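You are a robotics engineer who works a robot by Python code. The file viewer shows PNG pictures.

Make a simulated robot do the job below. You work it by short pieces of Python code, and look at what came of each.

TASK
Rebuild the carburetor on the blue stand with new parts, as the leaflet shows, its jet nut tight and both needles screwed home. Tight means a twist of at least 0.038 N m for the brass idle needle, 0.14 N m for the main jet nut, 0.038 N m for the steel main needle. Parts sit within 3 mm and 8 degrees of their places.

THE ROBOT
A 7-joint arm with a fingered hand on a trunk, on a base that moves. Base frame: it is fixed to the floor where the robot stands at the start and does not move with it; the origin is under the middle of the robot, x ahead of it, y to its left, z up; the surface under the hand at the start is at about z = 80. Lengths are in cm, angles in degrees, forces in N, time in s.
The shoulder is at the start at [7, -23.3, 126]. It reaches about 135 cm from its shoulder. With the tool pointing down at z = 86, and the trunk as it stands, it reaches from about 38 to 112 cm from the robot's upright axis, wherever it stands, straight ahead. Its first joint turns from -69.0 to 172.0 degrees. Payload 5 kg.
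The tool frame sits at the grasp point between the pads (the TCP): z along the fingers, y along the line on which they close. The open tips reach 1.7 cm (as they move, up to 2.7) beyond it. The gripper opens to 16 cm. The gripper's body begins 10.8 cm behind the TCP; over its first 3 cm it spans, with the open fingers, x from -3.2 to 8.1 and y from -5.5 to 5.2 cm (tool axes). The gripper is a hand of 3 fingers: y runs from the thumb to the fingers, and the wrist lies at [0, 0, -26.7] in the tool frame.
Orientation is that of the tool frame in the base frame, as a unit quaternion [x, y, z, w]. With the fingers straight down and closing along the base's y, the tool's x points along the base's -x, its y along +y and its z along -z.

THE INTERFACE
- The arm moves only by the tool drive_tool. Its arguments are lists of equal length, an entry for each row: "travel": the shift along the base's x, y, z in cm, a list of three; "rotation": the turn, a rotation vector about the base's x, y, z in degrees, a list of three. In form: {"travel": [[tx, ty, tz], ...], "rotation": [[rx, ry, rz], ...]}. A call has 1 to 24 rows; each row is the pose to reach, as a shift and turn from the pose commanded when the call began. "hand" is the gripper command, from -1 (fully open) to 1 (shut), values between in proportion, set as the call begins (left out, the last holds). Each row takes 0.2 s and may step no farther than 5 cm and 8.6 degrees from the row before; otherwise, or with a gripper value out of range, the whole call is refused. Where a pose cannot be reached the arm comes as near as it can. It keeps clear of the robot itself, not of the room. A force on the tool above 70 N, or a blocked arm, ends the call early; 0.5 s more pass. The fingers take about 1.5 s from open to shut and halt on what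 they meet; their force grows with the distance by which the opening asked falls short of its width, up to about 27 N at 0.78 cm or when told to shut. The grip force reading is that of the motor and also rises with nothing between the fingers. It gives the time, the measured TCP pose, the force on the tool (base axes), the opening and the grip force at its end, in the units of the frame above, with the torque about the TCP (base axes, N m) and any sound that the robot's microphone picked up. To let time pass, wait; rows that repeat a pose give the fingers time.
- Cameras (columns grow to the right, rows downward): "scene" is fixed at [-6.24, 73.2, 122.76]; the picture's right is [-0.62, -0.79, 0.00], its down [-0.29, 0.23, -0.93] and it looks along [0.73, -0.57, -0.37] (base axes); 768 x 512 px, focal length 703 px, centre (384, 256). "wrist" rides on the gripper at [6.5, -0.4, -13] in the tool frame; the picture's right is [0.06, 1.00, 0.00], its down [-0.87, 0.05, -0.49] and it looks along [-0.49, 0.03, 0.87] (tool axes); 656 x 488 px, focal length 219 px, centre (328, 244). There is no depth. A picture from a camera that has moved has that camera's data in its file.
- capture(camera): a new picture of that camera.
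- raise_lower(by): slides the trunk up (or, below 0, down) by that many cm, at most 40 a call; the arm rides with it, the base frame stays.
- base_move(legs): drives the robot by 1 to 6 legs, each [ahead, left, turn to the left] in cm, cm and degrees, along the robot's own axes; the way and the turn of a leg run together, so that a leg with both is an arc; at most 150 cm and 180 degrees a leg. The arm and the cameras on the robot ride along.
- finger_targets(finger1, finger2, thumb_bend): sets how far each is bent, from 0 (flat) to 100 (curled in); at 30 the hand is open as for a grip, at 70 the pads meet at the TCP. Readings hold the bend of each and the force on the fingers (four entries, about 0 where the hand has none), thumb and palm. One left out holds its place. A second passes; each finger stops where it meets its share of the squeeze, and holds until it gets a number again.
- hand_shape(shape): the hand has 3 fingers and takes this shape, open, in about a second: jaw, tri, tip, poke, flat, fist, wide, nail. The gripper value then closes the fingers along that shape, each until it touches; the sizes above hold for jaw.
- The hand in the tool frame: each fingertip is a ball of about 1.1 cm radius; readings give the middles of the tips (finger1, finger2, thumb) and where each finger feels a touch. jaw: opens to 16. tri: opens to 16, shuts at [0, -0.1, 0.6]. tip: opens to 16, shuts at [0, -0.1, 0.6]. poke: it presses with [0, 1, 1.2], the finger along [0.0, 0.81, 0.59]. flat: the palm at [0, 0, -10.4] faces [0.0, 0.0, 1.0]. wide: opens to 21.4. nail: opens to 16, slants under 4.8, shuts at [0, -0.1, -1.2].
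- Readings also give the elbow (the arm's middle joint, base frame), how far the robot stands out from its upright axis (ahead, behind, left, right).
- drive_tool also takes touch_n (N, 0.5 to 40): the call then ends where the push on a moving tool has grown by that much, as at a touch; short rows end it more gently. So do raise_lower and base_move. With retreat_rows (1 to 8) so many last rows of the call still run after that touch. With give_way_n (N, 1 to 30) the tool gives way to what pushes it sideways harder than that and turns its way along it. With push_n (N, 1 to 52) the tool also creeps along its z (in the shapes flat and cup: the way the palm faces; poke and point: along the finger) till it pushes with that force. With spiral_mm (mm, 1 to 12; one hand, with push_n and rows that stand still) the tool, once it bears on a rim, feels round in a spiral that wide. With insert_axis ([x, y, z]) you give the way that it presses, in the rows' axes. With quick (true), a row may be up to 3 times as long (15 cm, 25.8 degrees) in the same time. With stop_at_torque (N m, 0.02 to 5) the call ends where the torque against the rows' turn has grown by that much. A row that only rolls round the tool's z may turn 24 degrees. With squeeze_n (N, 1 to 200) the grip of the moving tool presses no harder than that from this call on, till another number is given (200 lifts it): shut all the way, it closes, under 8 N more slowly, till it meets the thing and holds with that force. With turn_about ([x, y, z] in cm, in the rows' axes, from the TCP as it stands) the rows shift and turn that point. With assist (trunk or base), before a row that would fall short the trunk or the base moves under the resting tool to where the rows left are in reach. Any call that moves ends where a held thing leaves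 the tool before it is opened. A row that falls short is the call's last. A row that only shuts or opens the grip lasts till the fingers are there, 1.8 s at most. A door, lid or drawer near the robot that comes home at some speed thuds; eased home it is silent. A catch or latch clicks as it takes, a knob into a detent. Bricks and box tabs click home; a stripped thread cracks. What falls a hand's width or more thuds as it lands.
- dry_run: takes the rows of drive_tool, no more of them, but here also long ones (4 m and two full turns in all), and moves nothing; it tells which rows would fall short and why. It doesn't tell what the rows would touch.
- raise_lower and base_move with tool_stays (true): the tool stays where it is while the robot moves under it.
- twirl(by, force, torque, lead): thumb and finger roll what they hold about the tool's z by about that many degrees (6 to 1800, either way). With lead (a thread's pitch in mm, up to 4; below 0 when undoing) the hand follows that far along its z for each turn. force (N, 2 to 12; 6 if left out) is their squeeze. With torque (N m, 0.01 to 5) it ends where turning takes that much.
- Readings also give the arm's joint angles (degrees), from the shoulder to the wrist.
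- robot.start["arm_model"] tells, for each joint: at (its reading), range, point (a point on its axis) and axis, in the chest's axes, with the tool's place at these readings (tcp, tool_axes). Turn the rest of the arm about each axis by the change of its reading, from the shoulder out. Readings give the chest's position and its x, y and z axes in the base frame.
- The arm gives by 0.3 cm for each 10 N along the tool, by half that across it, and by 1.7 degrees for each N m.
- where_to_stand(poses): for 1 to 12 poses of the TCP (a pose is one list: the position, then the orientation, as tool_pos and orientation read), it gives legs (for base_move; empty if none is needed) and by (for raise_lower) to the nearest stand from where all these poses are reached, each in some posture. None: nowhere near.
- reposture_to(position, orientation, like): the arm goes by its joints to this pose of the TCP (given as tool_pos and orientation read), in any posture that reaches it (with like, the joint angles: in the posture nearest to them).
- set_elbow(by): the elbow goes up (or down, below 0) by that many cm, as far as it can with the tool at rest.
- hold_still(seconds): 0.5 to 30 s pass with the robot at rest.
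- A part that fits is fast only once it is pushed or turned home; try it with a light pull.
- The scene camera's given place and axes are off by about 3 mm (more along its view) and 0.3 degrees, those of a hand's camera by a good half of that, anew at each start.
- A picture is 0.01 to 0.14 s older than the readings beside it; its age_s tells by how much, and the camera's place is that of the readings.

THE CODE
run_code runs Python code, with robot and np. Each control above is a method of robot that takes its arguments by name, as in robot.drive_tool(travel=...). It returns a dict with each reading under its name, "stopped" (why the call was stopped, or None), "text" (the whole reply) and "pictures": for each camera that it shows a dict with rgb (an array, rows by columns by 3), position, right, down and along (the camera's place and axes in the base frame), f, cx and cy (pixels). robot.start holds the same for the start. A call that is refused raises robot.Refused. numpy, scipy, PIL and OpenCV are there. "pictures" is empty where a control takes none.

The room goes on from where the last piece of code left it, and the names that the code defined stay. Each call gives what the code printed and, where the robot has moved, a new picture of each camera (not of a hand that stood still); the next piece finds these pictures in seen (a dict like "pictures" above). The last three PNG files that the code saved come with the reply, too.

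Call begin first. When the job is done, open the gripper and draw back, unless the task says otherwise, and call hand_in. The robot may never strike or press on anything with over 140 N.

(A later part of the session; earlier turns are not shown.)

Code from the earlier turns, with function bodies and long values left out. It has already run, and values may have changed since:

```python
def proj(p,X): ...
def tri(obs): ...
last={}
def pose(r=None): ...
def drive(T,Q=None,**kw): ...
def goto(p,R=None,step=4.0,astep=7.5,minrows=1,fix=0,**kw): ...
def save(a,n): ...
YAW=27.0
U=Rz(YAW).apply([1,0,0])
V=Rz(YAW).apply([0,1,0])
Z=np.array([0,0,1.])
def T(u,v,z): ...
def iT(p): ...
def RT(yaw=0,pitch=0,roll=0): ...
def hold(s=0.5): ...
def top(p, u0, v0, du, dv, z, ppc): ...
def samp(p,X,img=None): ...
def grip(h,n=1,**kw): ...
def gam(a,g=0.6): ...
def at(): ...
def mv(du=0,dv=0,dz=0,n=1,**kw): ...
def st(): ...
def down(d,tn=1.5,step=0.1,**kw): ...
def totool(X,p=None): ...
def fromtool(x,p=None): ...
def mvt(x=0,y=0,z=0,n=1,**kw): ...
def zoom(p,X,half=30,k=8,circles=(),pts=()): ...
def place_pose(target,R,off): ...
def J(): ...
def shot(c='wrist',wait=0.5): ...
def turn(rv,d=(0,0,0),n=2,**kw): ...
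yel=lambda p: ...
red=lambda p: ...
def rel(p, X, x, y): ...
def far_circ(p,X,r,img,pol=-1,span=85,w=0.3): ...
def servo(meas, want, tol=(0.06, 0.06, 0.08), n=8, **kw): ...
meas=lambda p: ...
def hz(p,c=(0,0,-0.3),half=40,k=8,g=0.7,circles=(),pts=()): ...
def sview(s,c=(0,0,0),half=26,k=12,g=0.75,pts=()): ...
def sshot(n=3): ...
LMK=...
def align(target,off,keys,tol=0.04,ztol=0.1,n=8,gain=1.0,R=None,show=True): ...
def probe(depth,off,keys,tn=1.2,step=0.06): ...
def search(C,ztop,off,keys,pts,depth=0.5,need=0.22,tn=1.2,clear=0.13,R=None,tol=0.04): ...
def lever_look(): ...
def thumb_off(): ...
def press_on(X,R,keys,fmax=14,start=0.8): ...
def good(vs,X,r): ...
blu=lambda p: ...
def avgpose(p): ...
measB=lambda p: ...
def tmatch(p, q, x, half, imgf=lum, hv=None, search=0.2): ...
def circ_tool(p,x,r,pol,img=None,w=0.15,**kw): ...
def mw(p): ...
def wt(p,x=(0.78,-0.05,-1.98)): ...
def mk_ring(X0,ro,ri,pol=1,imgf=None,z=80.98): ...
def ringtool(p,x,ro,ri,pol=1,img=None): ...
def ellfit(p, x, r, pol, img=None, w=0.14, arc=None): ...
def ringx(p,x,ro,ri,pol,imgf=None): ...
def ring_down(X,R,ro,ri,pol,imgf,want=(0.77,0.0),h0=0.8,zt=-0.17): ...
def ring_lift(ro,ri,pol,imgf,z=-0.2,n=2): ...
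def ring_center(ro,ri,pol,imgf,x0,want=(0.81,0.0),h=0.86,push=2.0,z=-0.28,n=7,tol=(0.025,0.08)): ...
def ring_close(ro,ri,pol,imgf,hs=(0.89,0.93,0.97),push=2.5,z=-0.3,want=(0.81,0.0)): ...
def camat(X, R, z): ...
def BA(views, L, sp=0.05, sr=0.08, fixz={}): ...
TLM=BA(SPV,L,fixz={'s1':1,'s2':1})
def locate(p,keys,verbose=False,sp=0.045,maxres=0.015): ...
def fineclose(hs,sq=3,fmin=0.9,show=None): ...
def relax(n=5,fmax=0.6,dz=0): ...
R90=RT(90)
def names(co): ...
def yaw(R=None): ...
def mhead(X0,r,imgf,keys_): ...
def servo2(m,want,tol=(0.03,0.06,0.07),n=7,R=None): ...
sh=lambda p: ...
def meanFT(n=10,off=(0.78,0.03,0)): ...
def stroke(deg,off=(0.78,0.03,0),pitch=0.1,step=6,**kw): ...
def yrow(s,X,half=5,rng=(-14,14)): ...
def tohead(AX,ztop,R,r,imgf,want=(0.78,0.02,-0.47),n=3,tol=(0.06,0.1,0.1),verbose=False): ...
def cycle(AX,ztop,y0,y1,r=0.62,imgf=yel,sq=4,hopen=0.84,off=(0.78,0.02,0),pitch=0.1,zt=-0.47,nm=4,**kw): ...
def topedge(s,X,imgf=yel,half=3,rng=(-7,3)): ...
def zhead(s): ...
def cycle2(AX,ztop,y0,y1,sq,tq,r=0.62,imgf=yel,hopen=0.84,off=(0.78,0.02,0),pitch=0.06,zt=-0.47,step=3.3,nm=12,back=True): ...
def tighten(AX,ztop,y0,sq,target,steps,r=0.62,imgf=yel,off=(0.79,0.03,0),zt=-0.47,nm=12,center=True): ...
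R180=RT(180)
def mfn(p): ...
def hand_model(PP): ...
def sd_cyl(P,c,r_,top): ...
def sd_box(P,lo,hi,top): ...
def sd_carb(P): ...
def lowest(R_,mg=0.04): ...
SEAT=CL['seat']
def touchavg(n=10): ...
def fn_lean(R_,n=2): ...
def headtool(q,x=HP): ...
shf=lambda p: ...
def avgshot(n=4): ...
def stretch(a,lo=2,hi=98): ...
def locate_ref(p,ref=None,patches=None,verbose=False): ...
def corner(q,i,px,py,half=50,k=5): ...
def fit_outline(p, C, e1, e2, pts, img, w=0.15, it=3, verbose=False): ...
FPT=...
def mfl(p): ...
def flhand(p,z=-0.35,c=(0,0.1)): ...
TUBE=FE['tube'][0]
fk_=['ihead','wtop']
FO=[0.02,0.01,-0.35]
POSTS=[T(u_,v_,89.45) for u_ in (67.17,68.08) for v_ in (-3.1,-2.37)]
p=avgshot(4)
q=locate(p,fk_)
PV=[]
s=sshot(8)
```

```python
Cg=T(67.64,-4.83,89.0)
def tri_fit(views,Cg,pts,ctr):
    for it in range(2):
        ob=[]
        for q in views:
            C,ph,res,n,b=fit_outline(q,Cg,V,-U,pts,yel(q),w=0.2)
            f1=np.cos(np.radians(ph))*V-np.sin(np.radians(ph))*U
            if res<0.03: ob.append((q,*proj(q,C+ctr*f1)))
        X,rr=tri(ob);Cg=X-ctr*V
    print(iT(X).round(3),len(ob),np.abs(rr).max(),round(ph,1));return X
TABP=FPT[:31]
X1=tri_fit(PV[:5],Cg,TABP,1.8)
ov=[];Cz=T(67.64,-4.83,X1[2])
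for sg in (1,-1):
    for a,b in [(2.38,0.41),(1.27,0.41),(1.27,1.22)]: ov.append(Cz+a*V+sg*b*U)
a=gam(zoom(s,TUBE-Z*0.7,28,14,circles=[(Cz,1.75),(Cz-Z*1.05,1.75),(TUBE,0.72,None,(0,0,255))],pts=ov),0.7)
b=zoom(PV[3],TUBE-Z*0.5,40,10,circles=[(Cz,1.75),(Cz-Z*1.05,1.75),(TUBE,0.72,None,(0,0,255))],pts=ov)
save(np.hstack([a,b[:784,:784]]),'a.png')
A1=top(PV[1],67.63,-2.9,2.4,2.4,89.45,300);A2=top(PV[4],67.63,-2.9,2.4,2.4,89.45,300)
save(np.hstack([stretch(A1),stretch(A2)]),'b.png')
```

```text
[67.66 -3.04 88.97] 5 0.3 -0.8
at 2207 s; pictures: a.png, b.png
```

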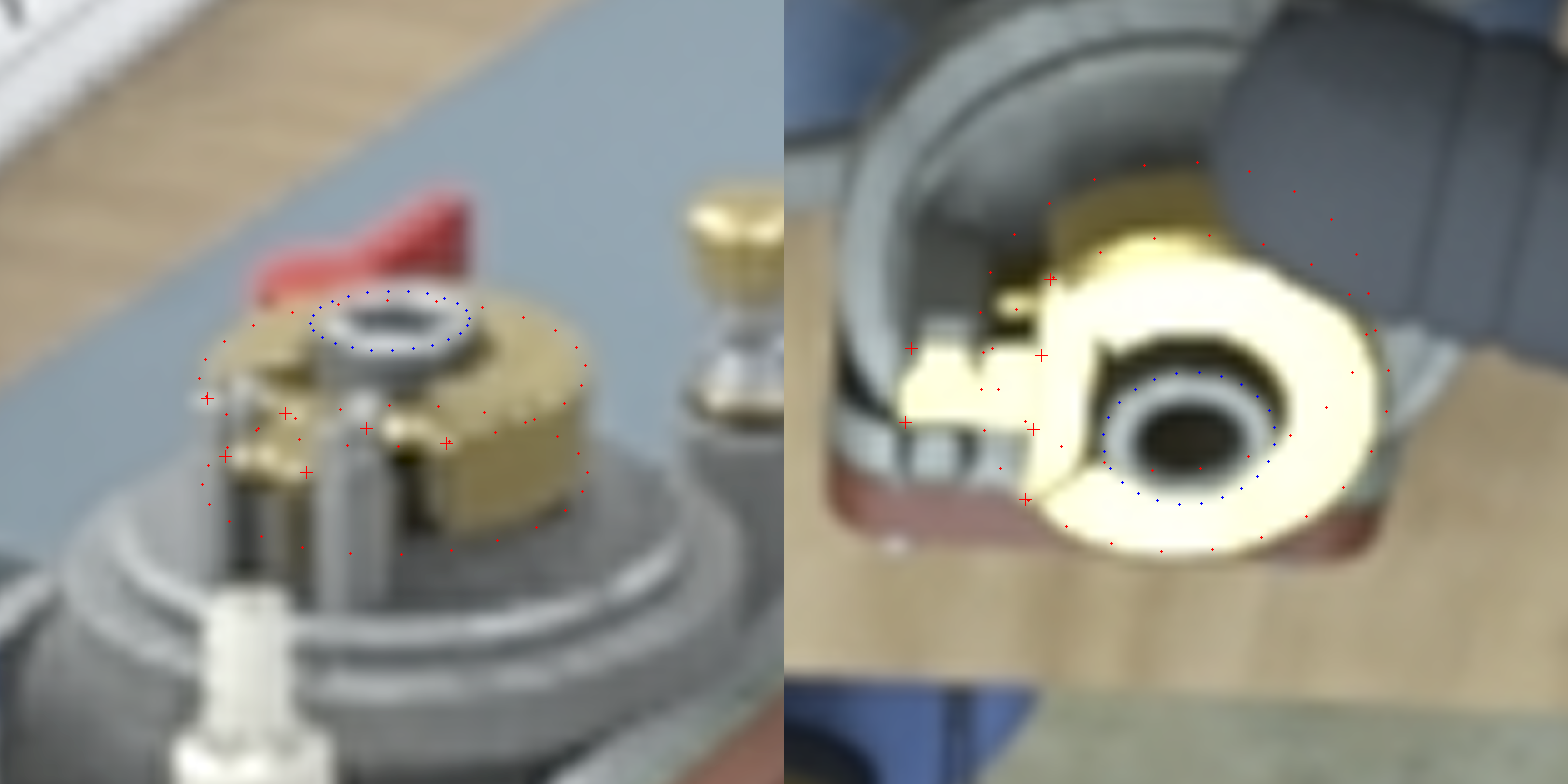

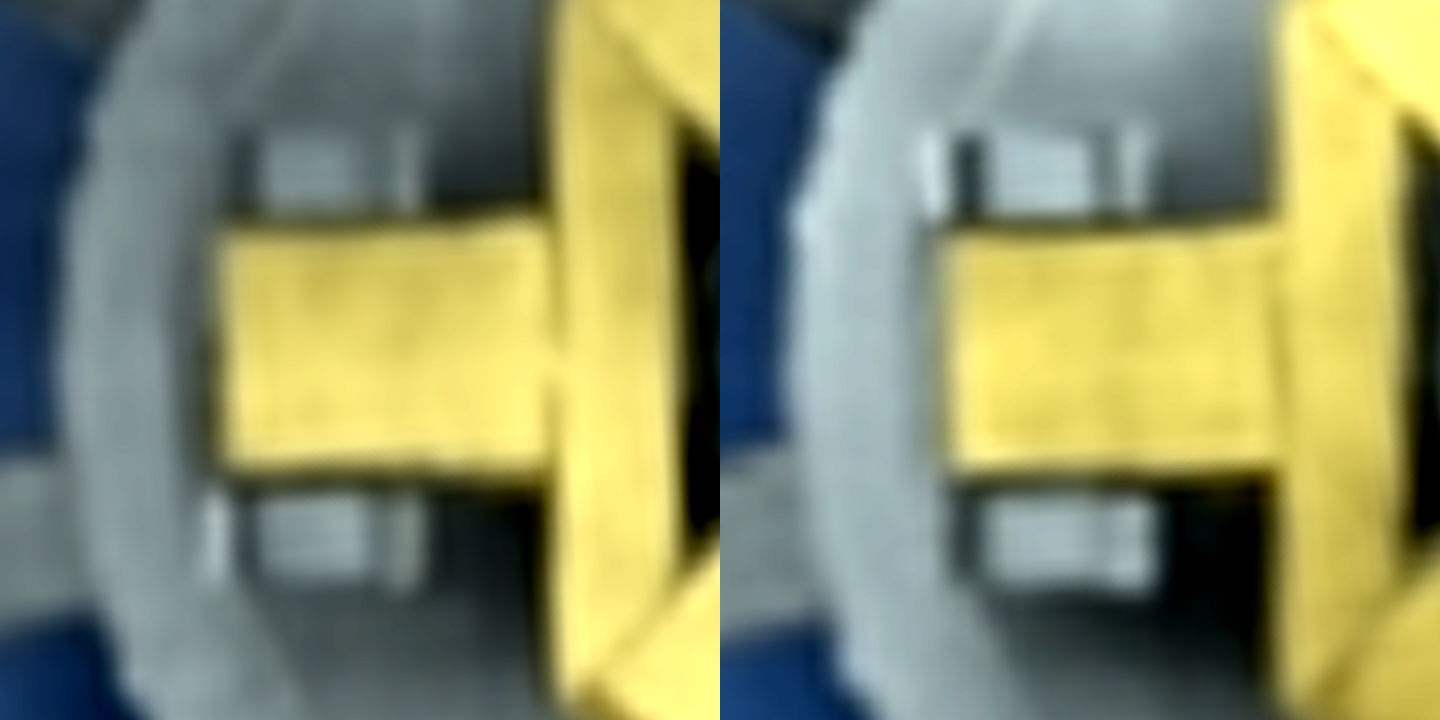

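```python
import inspect
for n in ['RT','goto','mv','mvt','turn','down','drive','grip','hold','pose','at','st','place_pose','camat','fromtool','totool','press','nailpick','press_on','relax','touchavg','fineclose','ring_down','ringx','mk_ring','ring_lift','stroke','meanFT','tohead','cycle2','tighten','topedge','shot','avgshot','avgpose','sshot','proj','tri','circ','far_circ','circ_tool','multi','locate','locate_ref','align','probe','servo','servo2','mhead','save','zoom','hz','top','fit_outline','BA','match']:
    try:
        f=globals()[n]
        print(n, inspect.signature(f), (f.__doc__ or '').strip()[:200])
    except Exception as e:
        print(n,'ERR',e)
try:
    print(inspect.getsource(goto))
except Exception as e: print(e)
print(st())
```

```text
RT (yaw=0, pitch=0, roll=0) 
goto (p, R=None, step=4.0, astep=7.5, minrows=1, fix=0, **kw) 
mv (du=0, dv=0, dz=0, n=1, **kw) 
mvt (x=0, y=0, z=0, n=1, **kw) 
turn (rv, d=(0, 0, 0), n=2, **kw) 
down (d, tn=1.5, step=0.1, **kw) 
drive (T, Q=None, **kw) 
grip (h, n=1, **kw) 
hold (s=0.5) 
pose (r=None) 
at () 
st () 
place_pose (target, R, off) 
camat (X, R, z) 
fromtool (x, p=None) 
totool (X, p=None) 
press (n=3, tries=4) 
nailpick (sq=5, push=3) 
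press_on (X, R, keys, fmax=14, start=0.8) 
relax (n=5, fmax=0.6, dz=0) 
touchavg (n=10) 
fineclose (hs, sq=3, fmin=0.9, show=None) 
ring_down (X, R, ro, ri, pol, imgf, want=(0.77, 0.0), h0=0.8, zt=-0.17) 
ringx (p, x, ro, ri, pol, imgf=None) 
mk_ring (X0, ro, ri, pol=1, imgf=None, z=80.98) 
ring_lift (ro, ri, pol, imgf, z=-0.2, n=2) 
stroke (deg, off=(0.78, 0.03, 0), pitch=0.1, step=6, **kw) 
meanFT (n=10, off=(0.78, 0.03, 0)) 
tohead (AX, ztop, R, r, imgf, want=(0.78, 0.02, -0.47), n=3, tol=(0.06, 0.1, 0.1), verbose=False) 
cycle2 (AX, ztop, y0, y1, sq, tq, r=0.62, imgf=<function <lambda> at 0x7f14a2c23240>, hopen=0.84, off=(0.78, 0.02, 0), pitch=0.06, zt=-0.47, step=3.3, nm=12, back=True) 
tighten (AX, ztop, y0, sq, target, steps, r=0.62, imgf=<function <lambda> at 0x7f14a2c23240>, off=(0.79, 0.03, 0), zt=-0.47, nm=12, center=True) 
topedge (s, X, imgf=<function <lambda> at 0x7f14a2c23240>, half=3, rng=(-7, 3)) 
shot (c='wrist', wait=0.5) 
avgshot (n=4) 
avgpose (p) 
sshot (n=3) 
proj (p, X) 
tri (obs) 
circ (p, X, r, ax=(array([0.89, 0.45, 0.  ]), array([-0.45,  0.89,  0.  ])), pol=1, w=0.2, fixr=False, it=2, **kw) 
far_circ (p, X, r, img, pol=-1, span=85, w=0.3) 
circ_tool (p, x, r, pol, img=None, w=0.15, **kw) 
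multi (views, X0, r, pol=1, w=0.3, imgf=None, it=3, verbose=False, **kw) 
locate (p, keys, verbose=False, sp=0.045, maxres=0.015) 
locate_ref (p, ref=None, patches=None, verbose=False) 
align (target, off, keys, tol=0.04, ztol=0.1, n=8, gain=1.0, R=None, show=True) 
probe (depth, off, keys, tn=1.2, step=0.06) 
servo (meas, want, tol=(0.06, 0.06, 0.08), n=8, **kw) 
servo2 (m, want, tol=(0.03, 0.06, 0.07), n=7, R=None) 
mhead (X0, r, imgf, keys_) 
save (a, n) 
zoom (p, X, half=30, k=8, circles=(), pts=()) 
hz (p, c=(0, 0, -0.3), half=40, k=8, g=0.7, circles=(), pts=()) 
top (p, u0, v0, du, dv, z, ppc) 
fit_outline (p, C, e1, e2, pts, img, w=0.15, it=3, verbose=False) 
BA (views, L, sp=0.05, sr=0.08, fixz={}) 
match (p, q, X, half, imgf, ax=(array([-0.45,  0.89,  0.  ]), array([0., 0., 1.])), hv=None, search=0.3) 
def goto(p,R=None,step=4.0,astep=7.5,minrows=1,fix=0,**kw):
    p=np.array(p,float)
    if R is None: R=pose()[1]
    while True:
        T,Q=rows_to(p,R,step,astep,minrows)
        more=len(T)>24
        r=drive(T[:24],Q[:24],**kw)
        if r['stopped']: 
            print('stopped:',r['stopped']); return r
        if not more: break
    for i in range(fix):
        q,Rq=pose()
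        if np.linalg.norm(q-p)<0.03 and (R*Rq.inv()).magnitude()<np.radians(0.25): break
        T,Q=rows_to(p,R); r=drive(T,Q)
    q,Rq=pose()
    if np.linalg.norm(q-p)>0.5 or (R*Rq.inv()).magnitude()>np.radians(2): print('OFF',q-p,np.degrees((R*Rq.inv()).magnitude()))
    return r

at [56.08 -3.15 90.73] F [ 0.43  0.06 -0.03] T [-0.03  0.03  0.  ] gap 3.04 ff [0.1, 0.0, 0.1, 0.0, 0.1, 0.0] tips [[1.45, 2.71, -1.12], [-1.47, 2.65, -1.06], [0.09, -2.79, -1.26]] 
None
at 2207 s; pictures: none, as the robot has not moved
```

```python
print(LMK.keys()); print(TLM.keys())
for k,v in LMK.items(): print(k, v)
for k,v in TLM.items(): print(k, v)
print(U,V,YAW, T(0,0,0))
```

```text
dict_keys(['tube', 'seat', 'bwhite', 'bblue', 'ihole', 'iboss', 'lboss', 'bh', 'wh', 'rw', 'fn', 'w2', 'o2', 's1', 's2', 'wtop', 'ihead'])
dict_keys(['bh', 'wh', 'rw', 'fn', 'w2', 'o2', 's1', 's2'])
tube (0.44, 1)
seat (0.29, 1)
bwhite (0.35, 1)
bblue (0.24, 1)
ihole (0.28, 1)
iboss (0.79, -1)
lboss (0.667, -1)
bh (0.276, 1, {})
wh (0.39, 1, {})
rw (0.46, 1, {'imgf': <function <lambda> at 0x7f14a2ca7f60>})
fn (0.25, -1, {})
w2 (0.39, 1, {'imgf': <function <lambda> at 0x7f14a2c23240>})
o2 (0.42, -1, {})
s1 (0.4, 1, {})
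s2 (0.39, 1, {})
wtop (0.115, 1)
ihead (0.635, -1, {'imgf': <function <lambda> at 0x7f14a2c23240>})
bh [53.84 49.11 81.55]
wh [51.47 53.75 81.64]
rw [46.17 50.22 80.9 ]
fn [56.18 44.49 82.18]
w2 [59.82 45.03 81.01]
o2 [57.91 40.73 81.01]
s1 [48.99 52.98 81.35]
s2 [50.75 42.5  81.35]
[0.89 0.45 0.  ] [-0.45  0.89  0.  ] 27.0 [0. 0. 0.]
at 2207 s; pictures: none, as the robot has not moved
```

```python
import os,glob
print(sorted(glob.glob('*.png')))
print(last['text'])
r=goto(T(56.1,-3.1,95),R180,step=2.0)
p=avgshot(2);s=sshot(2)
save(p['rgb'],'a.png');save(s['rgb'],'b.png');J()
```

```text
['a.png', 'b.png', 'c.png']
time: 2207.2
tool_pos: [51.4, 22.65, 90.73]
orientation: [0.973, 0.233, 0.0, 0.001]
wrist_force: [-0.1, 0.4, -0.9]
mean force: [0.35, 0.25, -0.03]
torque: [-0.04, 0.01, 0.0]
finger_gap: 3.04
gripper_force: 0.0
shape: nail
bend: [67.0, 67.0, 52.0]
finger forces: [0.1, 0.0, 0.1, 0.0, 0.1, 0.0]
fingertips: [[1.45, 2.71, -1.12], [-1.47, 2.65, -1.06], [0.09, -2.79, -1.26]]
joint angles: [118.4, 32.6, -124.6, 122.0, -62.6, 10.5, -95.4]
elbow: [56.33, -15.56, 145.97]
trunk travel left (down, up): [-63.3, 30.7]
robot x, y, heading: [-12.72, 7.12, 26.8]
stands out: [73.1, 28.0, 28.0, 61.0]
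chest position: [-11.91, 6.79, 124.37]
chest axes: [[0.8919, 0.4523, -0.0044], [-0.4522, 0.8919, 0.0035], [0.0055, -0.0011, 1.0]]
J [121.4, 33.4, -122.7, 122.3, -64.7, 14.2, -95.4] chest z 124.37 elbow [ 41.24 -39.6  147.92] at [56.17 -3.18 94.86] None
at 2210 s; pictures: scene, wrist, a.png, b.png
```

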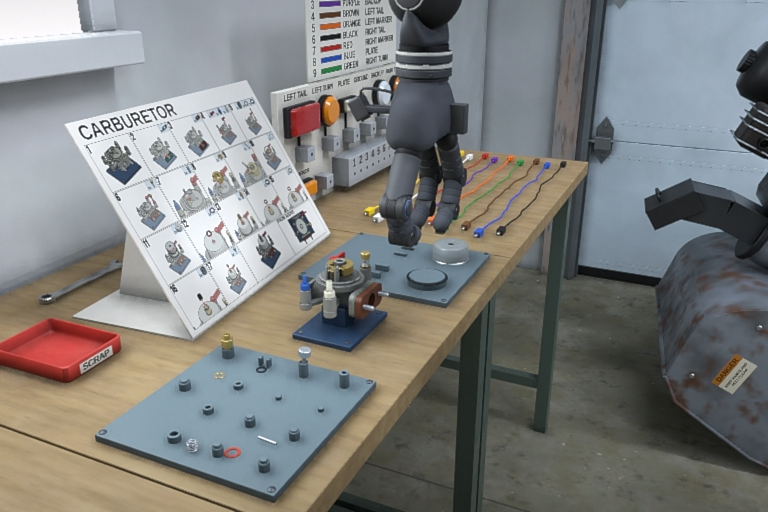

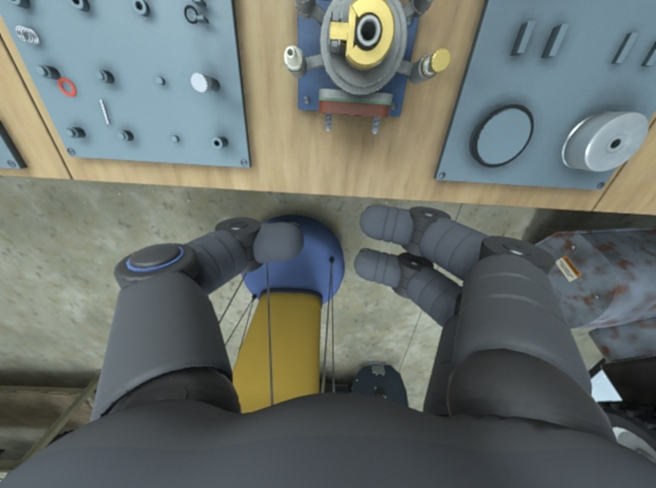

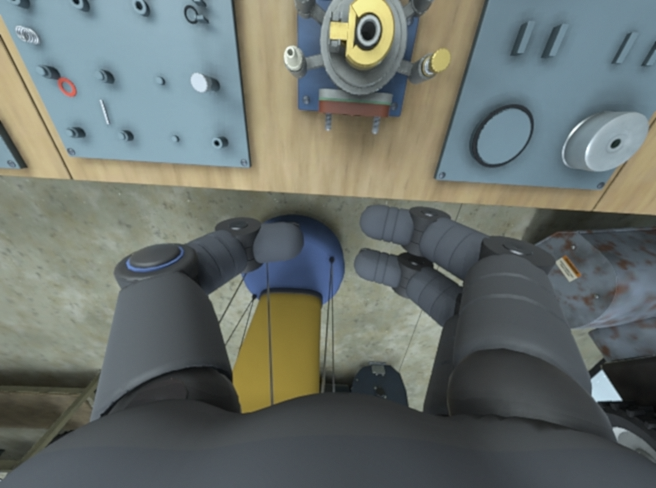

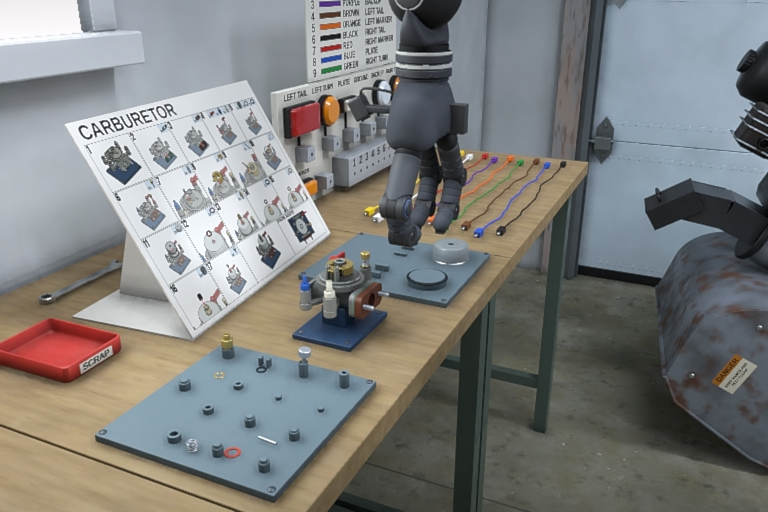

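```python
VW=[]
for (u,v,z) in [(59,14,92),(58.5,20.8,86.5),(58.5,17.0,86.0),(61.5,18.5,85.5)]:
    goto(T(u,v,z),R180,step=2.5)
    p=avgshot(3);VW.append(p)
save(np.hstack([top(VW[1],61.9,19.5,14,12,80.9,45),top(VW[3],61.9,19.5,14,12,80.9,45)]),'a.png')
s=sshot(3);save(zoom(s,T(62,20,81),70,6),'b.png')
```

```text
at 2217 s; pictures: scene, wrist, a.png, b.png
```

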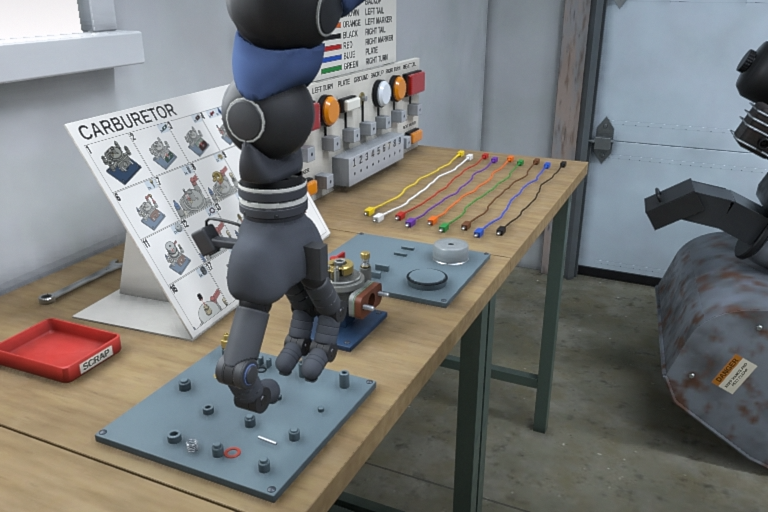

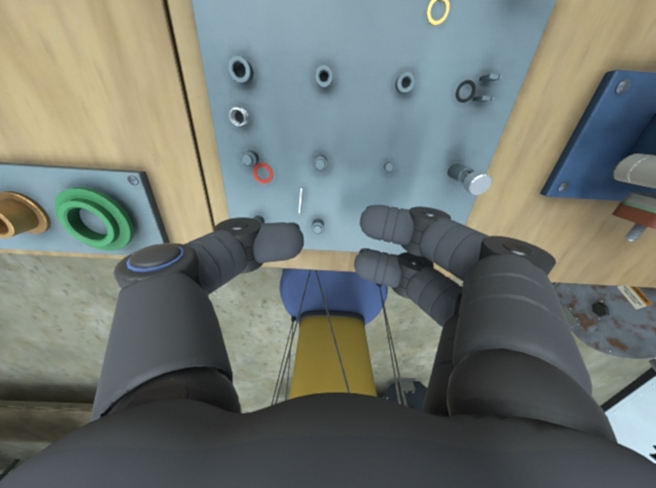

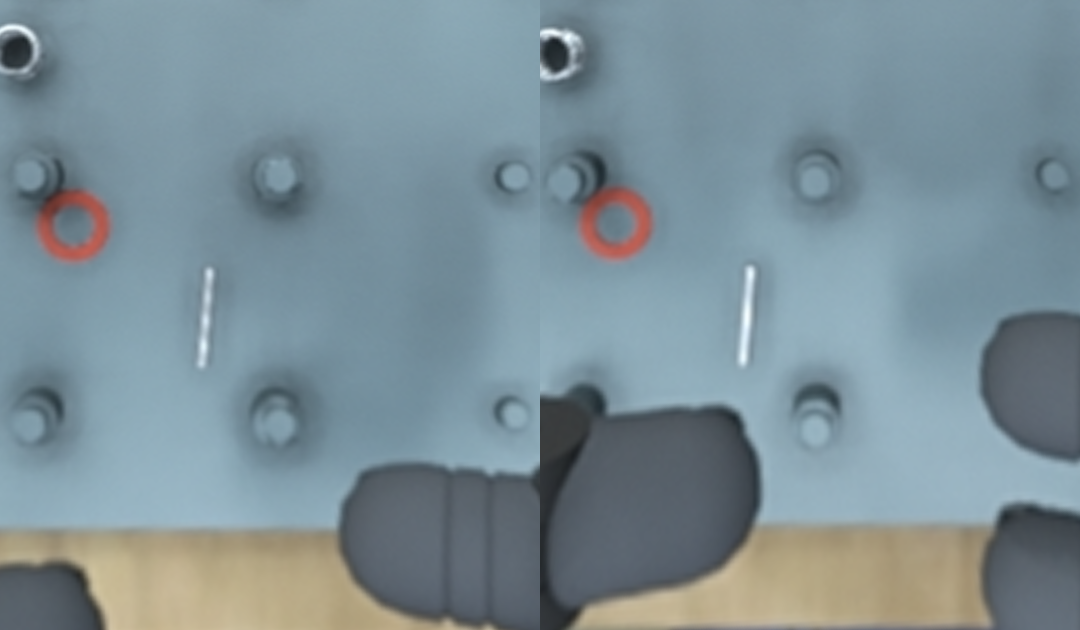

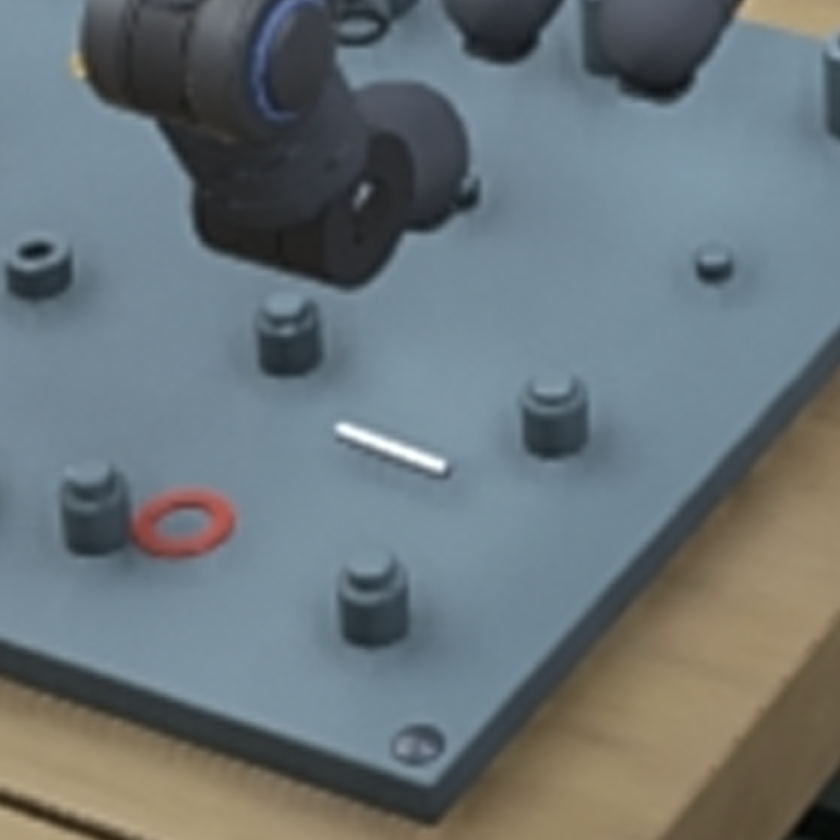

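```python
def pinfit(p,X0,e1=None,e2=None,L=1.6,W=0.45,show=False):
    e1=U if e1 is None else e1;e2=V if e2 is None else e2
    a=np.arange(-L,L+.001,0.04);b=np.arange(-W,W+.001,0.03)
    G=X0+a[:,None,None]*e1+b[None,:,None]*e2
    I=samp(p,G,p['rgb'][...,0].astype(np.float32))
    bg=np.percentile(I,60);w=np.clip(I-(bg+0.4*(np.percentile(I,99)-bg)),0,None)
    pr=w.sum(1);ok=pr>0.35*np.percentile(pr,85)
    ia=np.where(ok)[0];a0,a1=a[ia[0]],a[ia[-1]]
    cb=(w[ok]@b)/pr[ok];k=np.polyfit(a[ok],cb,1);am=(a0+a1)/2
    return X0+am*e1+np.polyval(k,am)*e2,np.degrees(np.arctan(k[0])),a1-a0
for p in VW:
    X,an,L_=pinfit(p,T(61.95,20.88,81.0));print(iT(X).round(3),round(an,1),round(L_,2))
PIN=T(61.95,20.88,81.0)
goto(T(61.95,19.3,83.2),R180,step=1.0,fix=1);p=avgshot(2)
print(totool(PIN,p));st()
save(gam(zoom(p,fromtool((0,0,0),p),110,4),0.8),'a.png')
```

```text
[61.93 20.79 81.  ] -4.7 2.04
[61.85 20.93 81.  ] -4.8 2.12
[61.91 20.85 81.  ] -4.5 2.08
[61.93 20.89 81.  ] -4.9 2.04
[ 0.11 -1.77  2.23]
at [61.88 19.21 83.35] F [ 0.26  0.02 -0.41] T [0.02 0.01 0.05] gap 3.04 ff [0.0, 0.0, 0.0, 0.0, 0.1, 0.0] tips [[1.45, 2.71, -1.12], [-1.47, 2.65, -1.06], [0.09, -2.79, -1.26]]
at 2219 s; pictures: scene, wrist, a.png
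```

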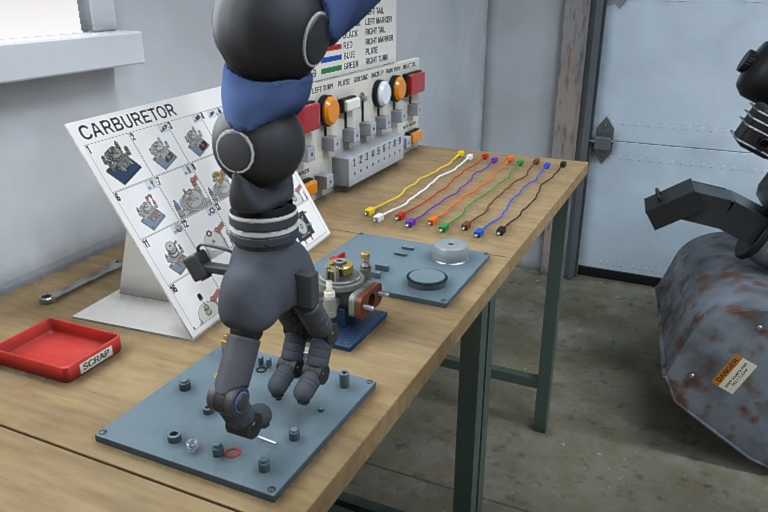

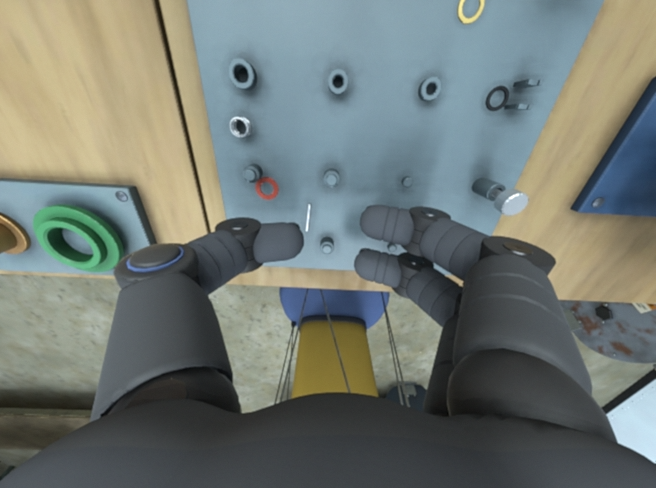

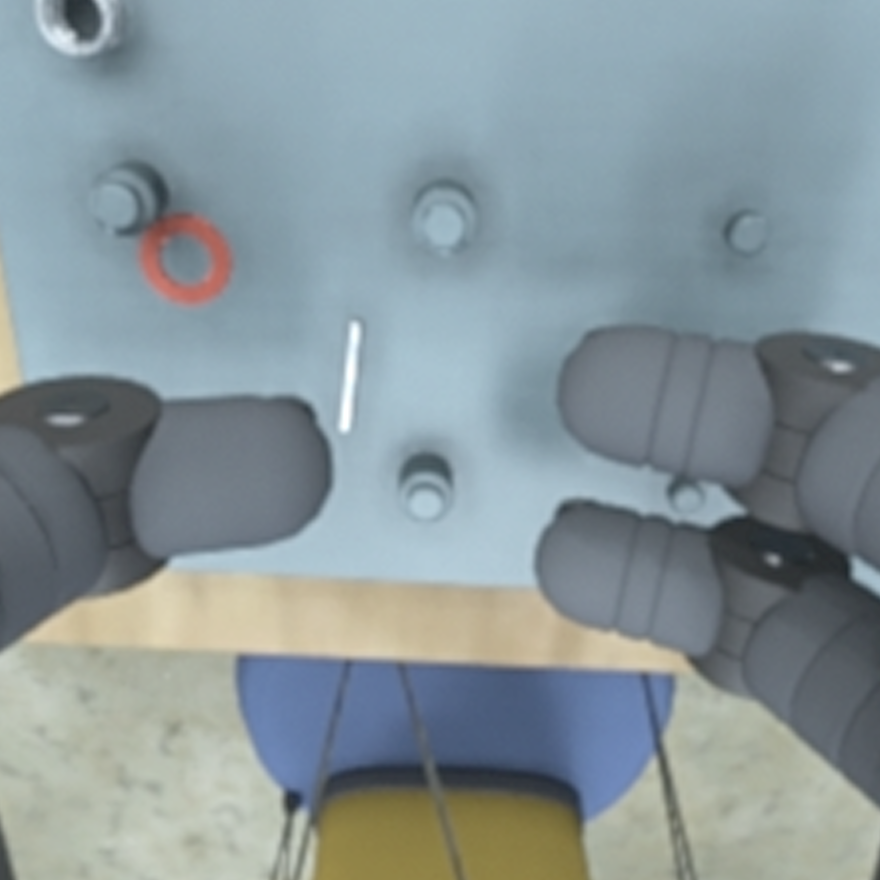

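```python
PIN=T(61.9,20.87,81.0);Rp=RT(176)
goto(place_pose(PIN+Z*0.7,Rp,[0,-1.5,0]),Rp,step=0.4,touch_n=2)
for i in range(3):
    p=avgpose(shot());e=totool(PIN,p)-np.array([0,-1.5,0.5]);print(e.round(2))
    if np.abs(e).max()<0.08: break
    mvt(*e)
r=down(1.0,tn=1.3,step=0.06);p=avgshot(2);print(r['stopped']);st();print(totool(PIN,p))
save(gam(zoom(p,fromtool((0,0,0),p),80,5),0.8),'a.png')
s=sshot(3);save(zoom(s,T(62,20,81),70,6),'b.png')
```

```text
[-0.05 -0.05  0.1 ]
[0.03 0.2  0.08]
[ 0.03 -0.15 -0.08]
stopped in row 13: the force on the tool changed by as much as was asked; the commanded pose now lies on the row's line, as far along as the tool got
at [61.75 19.34 80.83] F [-0.02  0.    0.43] T [-0.    0.01  0.01] gap 3.19 ff [0.3, 0.1, 0.0, 0.0, 0.0, 0.0] tips [[1.46, 2.62, -1.05], [-1.47, 2.65, -1.06], [0.09, -2.79, -1.26]] {'touch': [[1.5, 1.98, -0.07], None, None]}
[-0.05 -1.51 -0.21]
at 2228 s; pictures: scene, wrist, a.png, b.png
```

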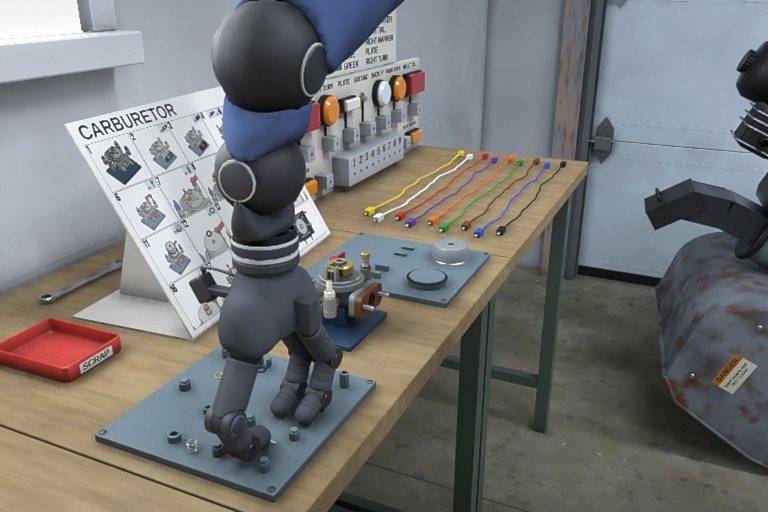

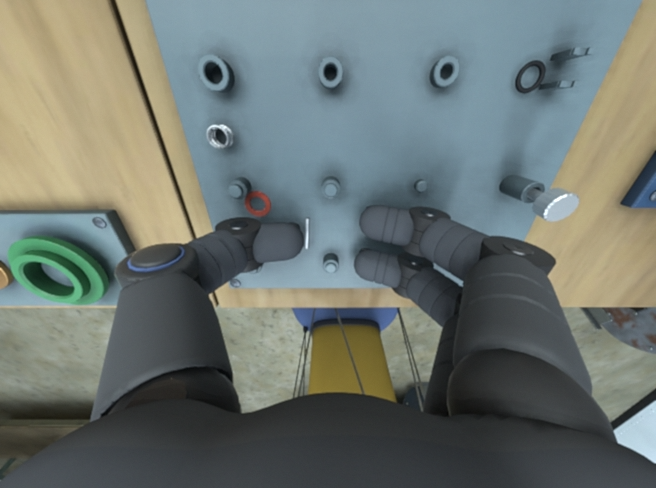

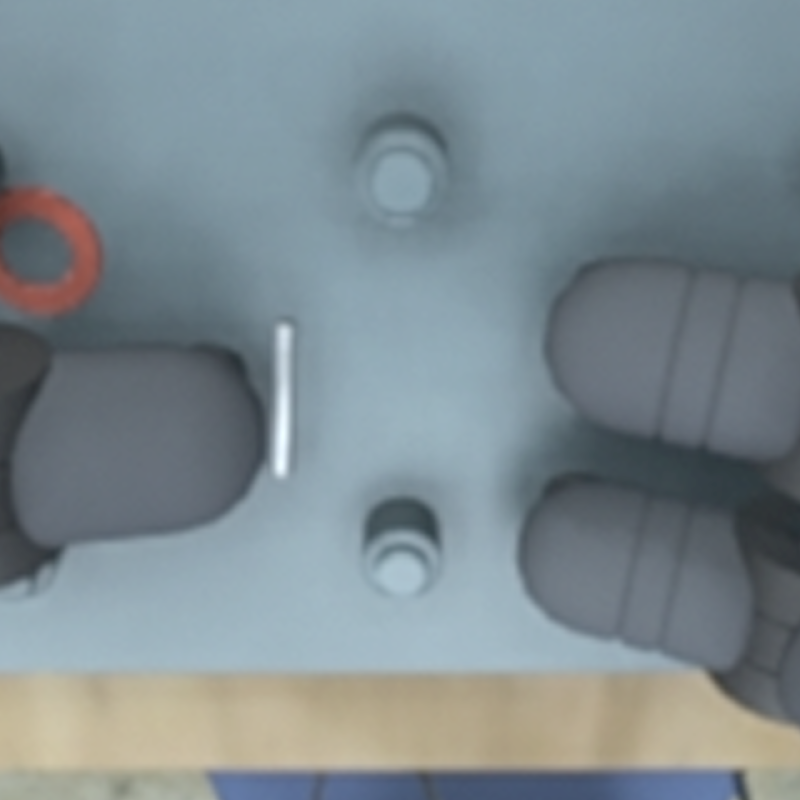

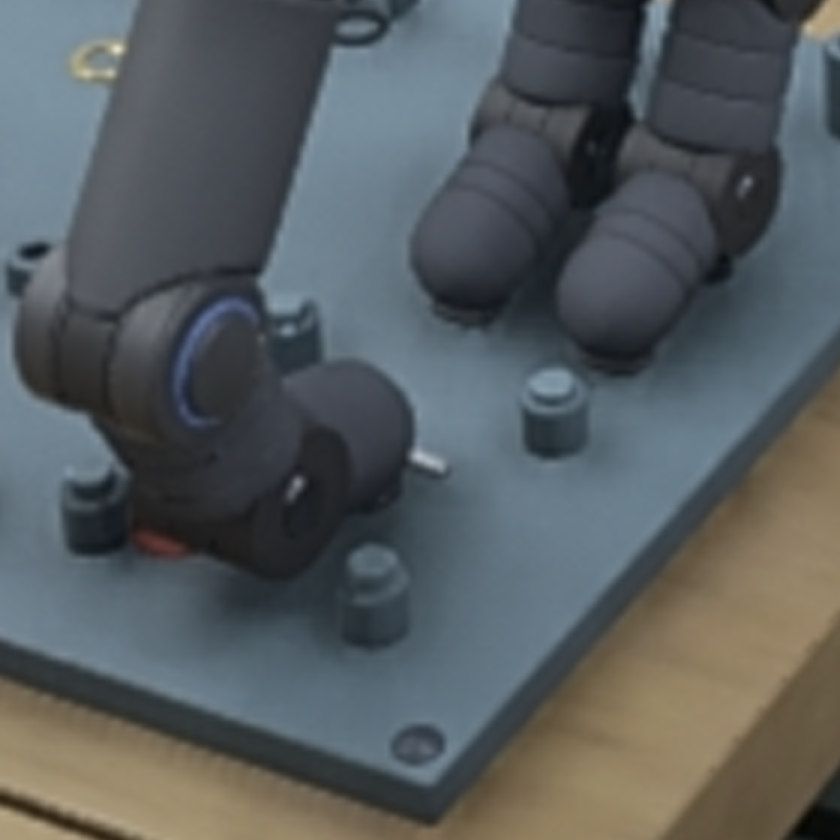

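```python
def tilt(rx=0,ry=0,d=(0,0,0)):
    R=pose()[1];return turn(iT(R.apply([rx,ry,0])),d)
tilt(-1.2,0);hold(0.7);st()
for i in range(4):
    ff=last['finger forces']
    if ff[4]>0.25: break
    mv(dz=-0.04);hold(0.7);st()
print(iT(pose()[1].apply([0,0,1])))
```

```text
at [61.76 19.34 80.82] F [0.13 0.15 0.58] T [-0.03  0.04 -0.01] gap 3.17 ff [0.1, 0.0, 0.1, 0.0, 0.6, 0.0] tips [[1.54, 2.63, -1.21], [-1.47, 2.65, -1.06], [0.09, -2.79, -1.26]] {'touch': [None, None, [0.03, -2.75, -0.05]]}
[-0.   -0.01 -1.  ]
at 2230 s; pictures: scene, wrist
```

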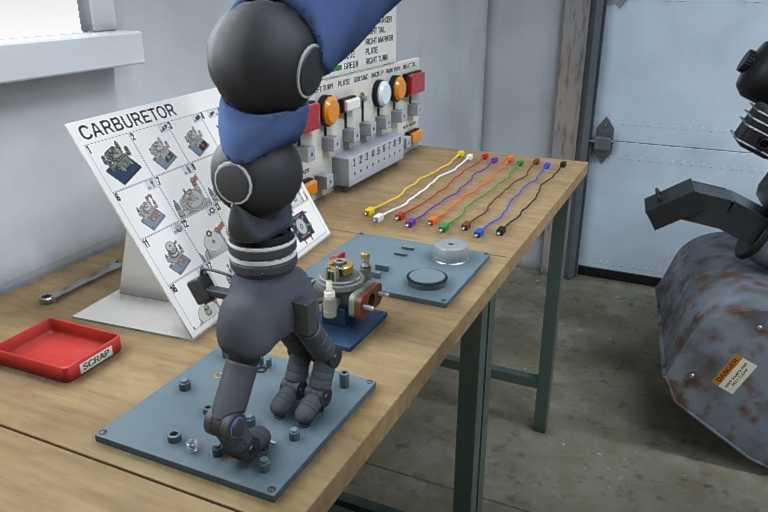

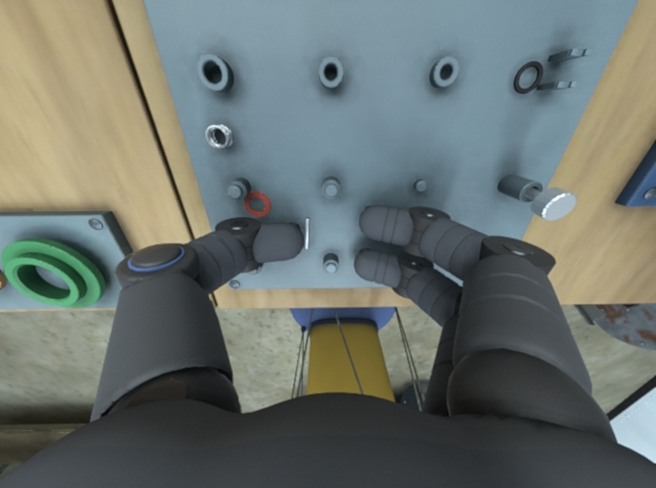

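```python
def pin_tool(p,x0=(0,0,-0.2),W=0.45):
    M=p['tool'][1].as_matrix();X,an,L_=pinfit(p,fromtool(x0,p),M[:,0],M[:,1],W=W);return totool(X,p).round(2),round(an,1),round(L_,2),iT(X).round(2)
ims=[]
dy=T(np.sin(np.radians(-4)),-np.cos(np.radians(4)),0)
for k in range(3):
    r=drive([dy*0.04*(i+1) for i in range(10)]);p=shot();st();print(pin_tool(p,(0,-1.3,-0.2),0.9))
    ims.append(gam(zoom(p,fromtool((0,0,0),p),50,4),0.8))
save(np.hstack(ims),'a.png')
```

```text
at [61.92 19.03 80.89] F [ 0.09 -0.54 -0.33] T [-0.   -0.04 -0.03] gap 3.17 ff [0.0, 0.0, 0.1, 0.0, 0.1, 0.0] tips [[1.54, 2.63, -1.21], [-1.47, 2.65, -1.06], [0.09, -2.79, -1.26]] 
(array([ 0.56, -1.81, -0.2 ]), np.float64(-3.0), np.float64(0.96), array([62.51, 20.75, 81.  ]))
at [61.79 18.66 80.8 ] F [-0.13 -0.28  0.4 ] T [ 0.01 -0.02 -0.01] gap 3.17 ff [0.0, 0.0, 0.1, 0.0, 0.5, 0.0] tips [[1.54, 2.63, -1.21], [-1.47, 2.65, -1.06], [0.09, -2.79, -1.26]] {'touch': [None, None, [0.02, -2.79, -0.06]]}
(array([ 0.66, -1.85, -0.2 ]), np.float64(-1.7), np.float64(0.84), array([62.47, 20.37, 81.01]))
at [61.86 18.06 80.86] F [0.34 0.59 0.77] T [-0.01  0.03  0.01] gap 3.17 ff [0.0, 0.6, 0.0, 0.0, 0.3, 0.1] tips [[1.54, 2.63, -1.21], [-1.58, 2.67, -1.2], [0.09, -2.79, -1.26]] {'touch': [None, [-1.67, 3.91, -0.4], [0.0, -2.7, -0.13]]}
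(array([ 0.24, -1.03, -0.2 ]), np.float64(-43.9), np.float64(1.68), array([62.02, 19.18, 81.02]))
at 2238 s; pictures: scene, wrist, a.png
```

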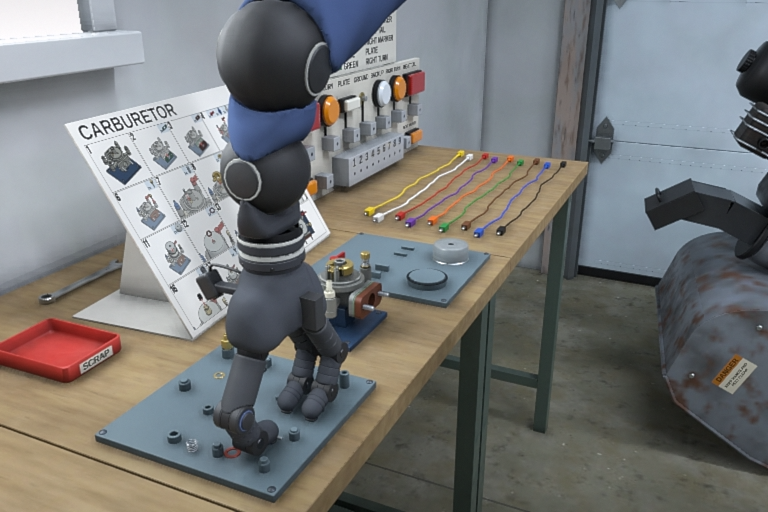

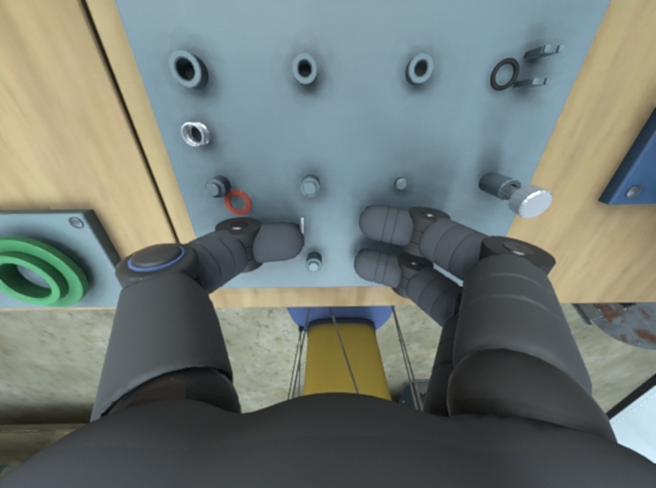

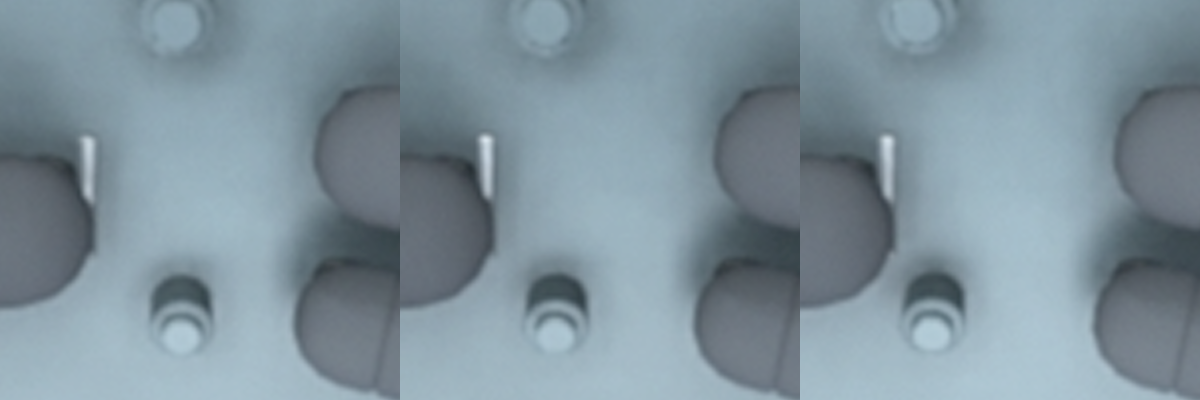

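```python
ims=[]
for h in [0.66,0.72,0.78,0.83,0.88]:
    grip(h,n=3,squeeze_n=4);p=shot();print(h,end=' ');st()
    ims.append(gam(zoom(p,fromtool((0,0,0),p),40,4),0.8))
    ff=last['finger forces']
    if max(ff)<0.25: 
        r=down(0.3,tn=0.8,step=0.04);hold(0.5);print('   ',end='');st()
save(np.hstack(ims),'a.png')
```

```text
0.66 at [61.87 18.05 80.84] F [-0.14 -0.03 -0.09] T [ 0.02 -0.02 -0.02] gap 2.63 ff [0.0, 0.1, 0.1, 0.0, 0.2, 0.0] tips [[1.51, 2.37, -1.09], [-1.49, 2.43, -1.03], [-0.02, -2.53, -1.26]] 
   at [61.85 18.02 80.82] F [ 0.01 -0.55  1.01] T [0.01 0.02 0.01] gap 2.66 ff [0.1, 0.2, 0.0, 0.1, 0.5, 0.0] tips [[1.51, 2.37, -1.09], [-1.49, 2.43, -1.03], [-0.01, -2.63, -1.37]] {'touch': [None, None, [0.0, -2.56, -0.16]]}
0.72 at [61.85 18.03 80.82] F [-0.09 -0.04  0.87] T [ 0.02  0.07 -0.02] gap 2.17 ff [0.1, 0.1, 0.0, 0.1, 0.9, 0.1] tips [[1.55, 2.26, -1.09], [-1.49, 2.18, -1.12], [0.05, -2.3, -1.3]] {'touch': [None, None, [-0.04, -2.26, -0.09]]}
0.78 at [61.85 18.04 80.83] F [0.22 0.29 1.17] T [-0.02 -0.04  0.  ] gap 1.72 ff [0.0, 0.1, 0.0, 0.0, 0.9, 0.1] tips [[1.51, 1.89, -1.06], [-1.54, 1.89, -1.07], [0.02, -2.11, -1.27]] {'touch': [None, None, [0.05, -2.17, -0.11]]}
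0.83 at [61.74 18.18 80.77] F [ 0.08 -0.26 -0.19] T [ 0.01  0.03 -0.01] gap 1.28 ff [0.1, 0.1, 0.0, 0.0, 0.2, 0.0] tips [[1.51, 1.63, -1.16], [-1.45, 1.66, -1.21], [-0.04, -1.74, -1.38]] 
   at [61.72 18.14 80.79] F [0.33 0.01 1.69] T [ 0.01 -0.03  0.  ] gap 1.35 ff [0.0, 0.0, 0.1, 0.1, 1.4, 0.0] tips [[1.51, 1.63, -1.16], [-1.56, 1.78, -1.21], [0.01, -1.94, -1.29]] {'touch': [None, None, [-0.07, -1.87, -0.01]]}
0.88 at [61.71 18.13 80.76] F [-0.23 -0.26  0.8 ] T [ 0.01  0.   -0.01] gap 1.03 ff [0.0, 0.1, 0.0, 0.1, 1.0, 0.0] tips [[1.54, 1.57, -1.18], [-1.43, 1.5, -1.23], [0.02, -1.72, -1.29]] {'touch': [None, None, [0.06, -1.65, -0.26]]}
at 2249 s; pictures: scene, wrist, a.png
```

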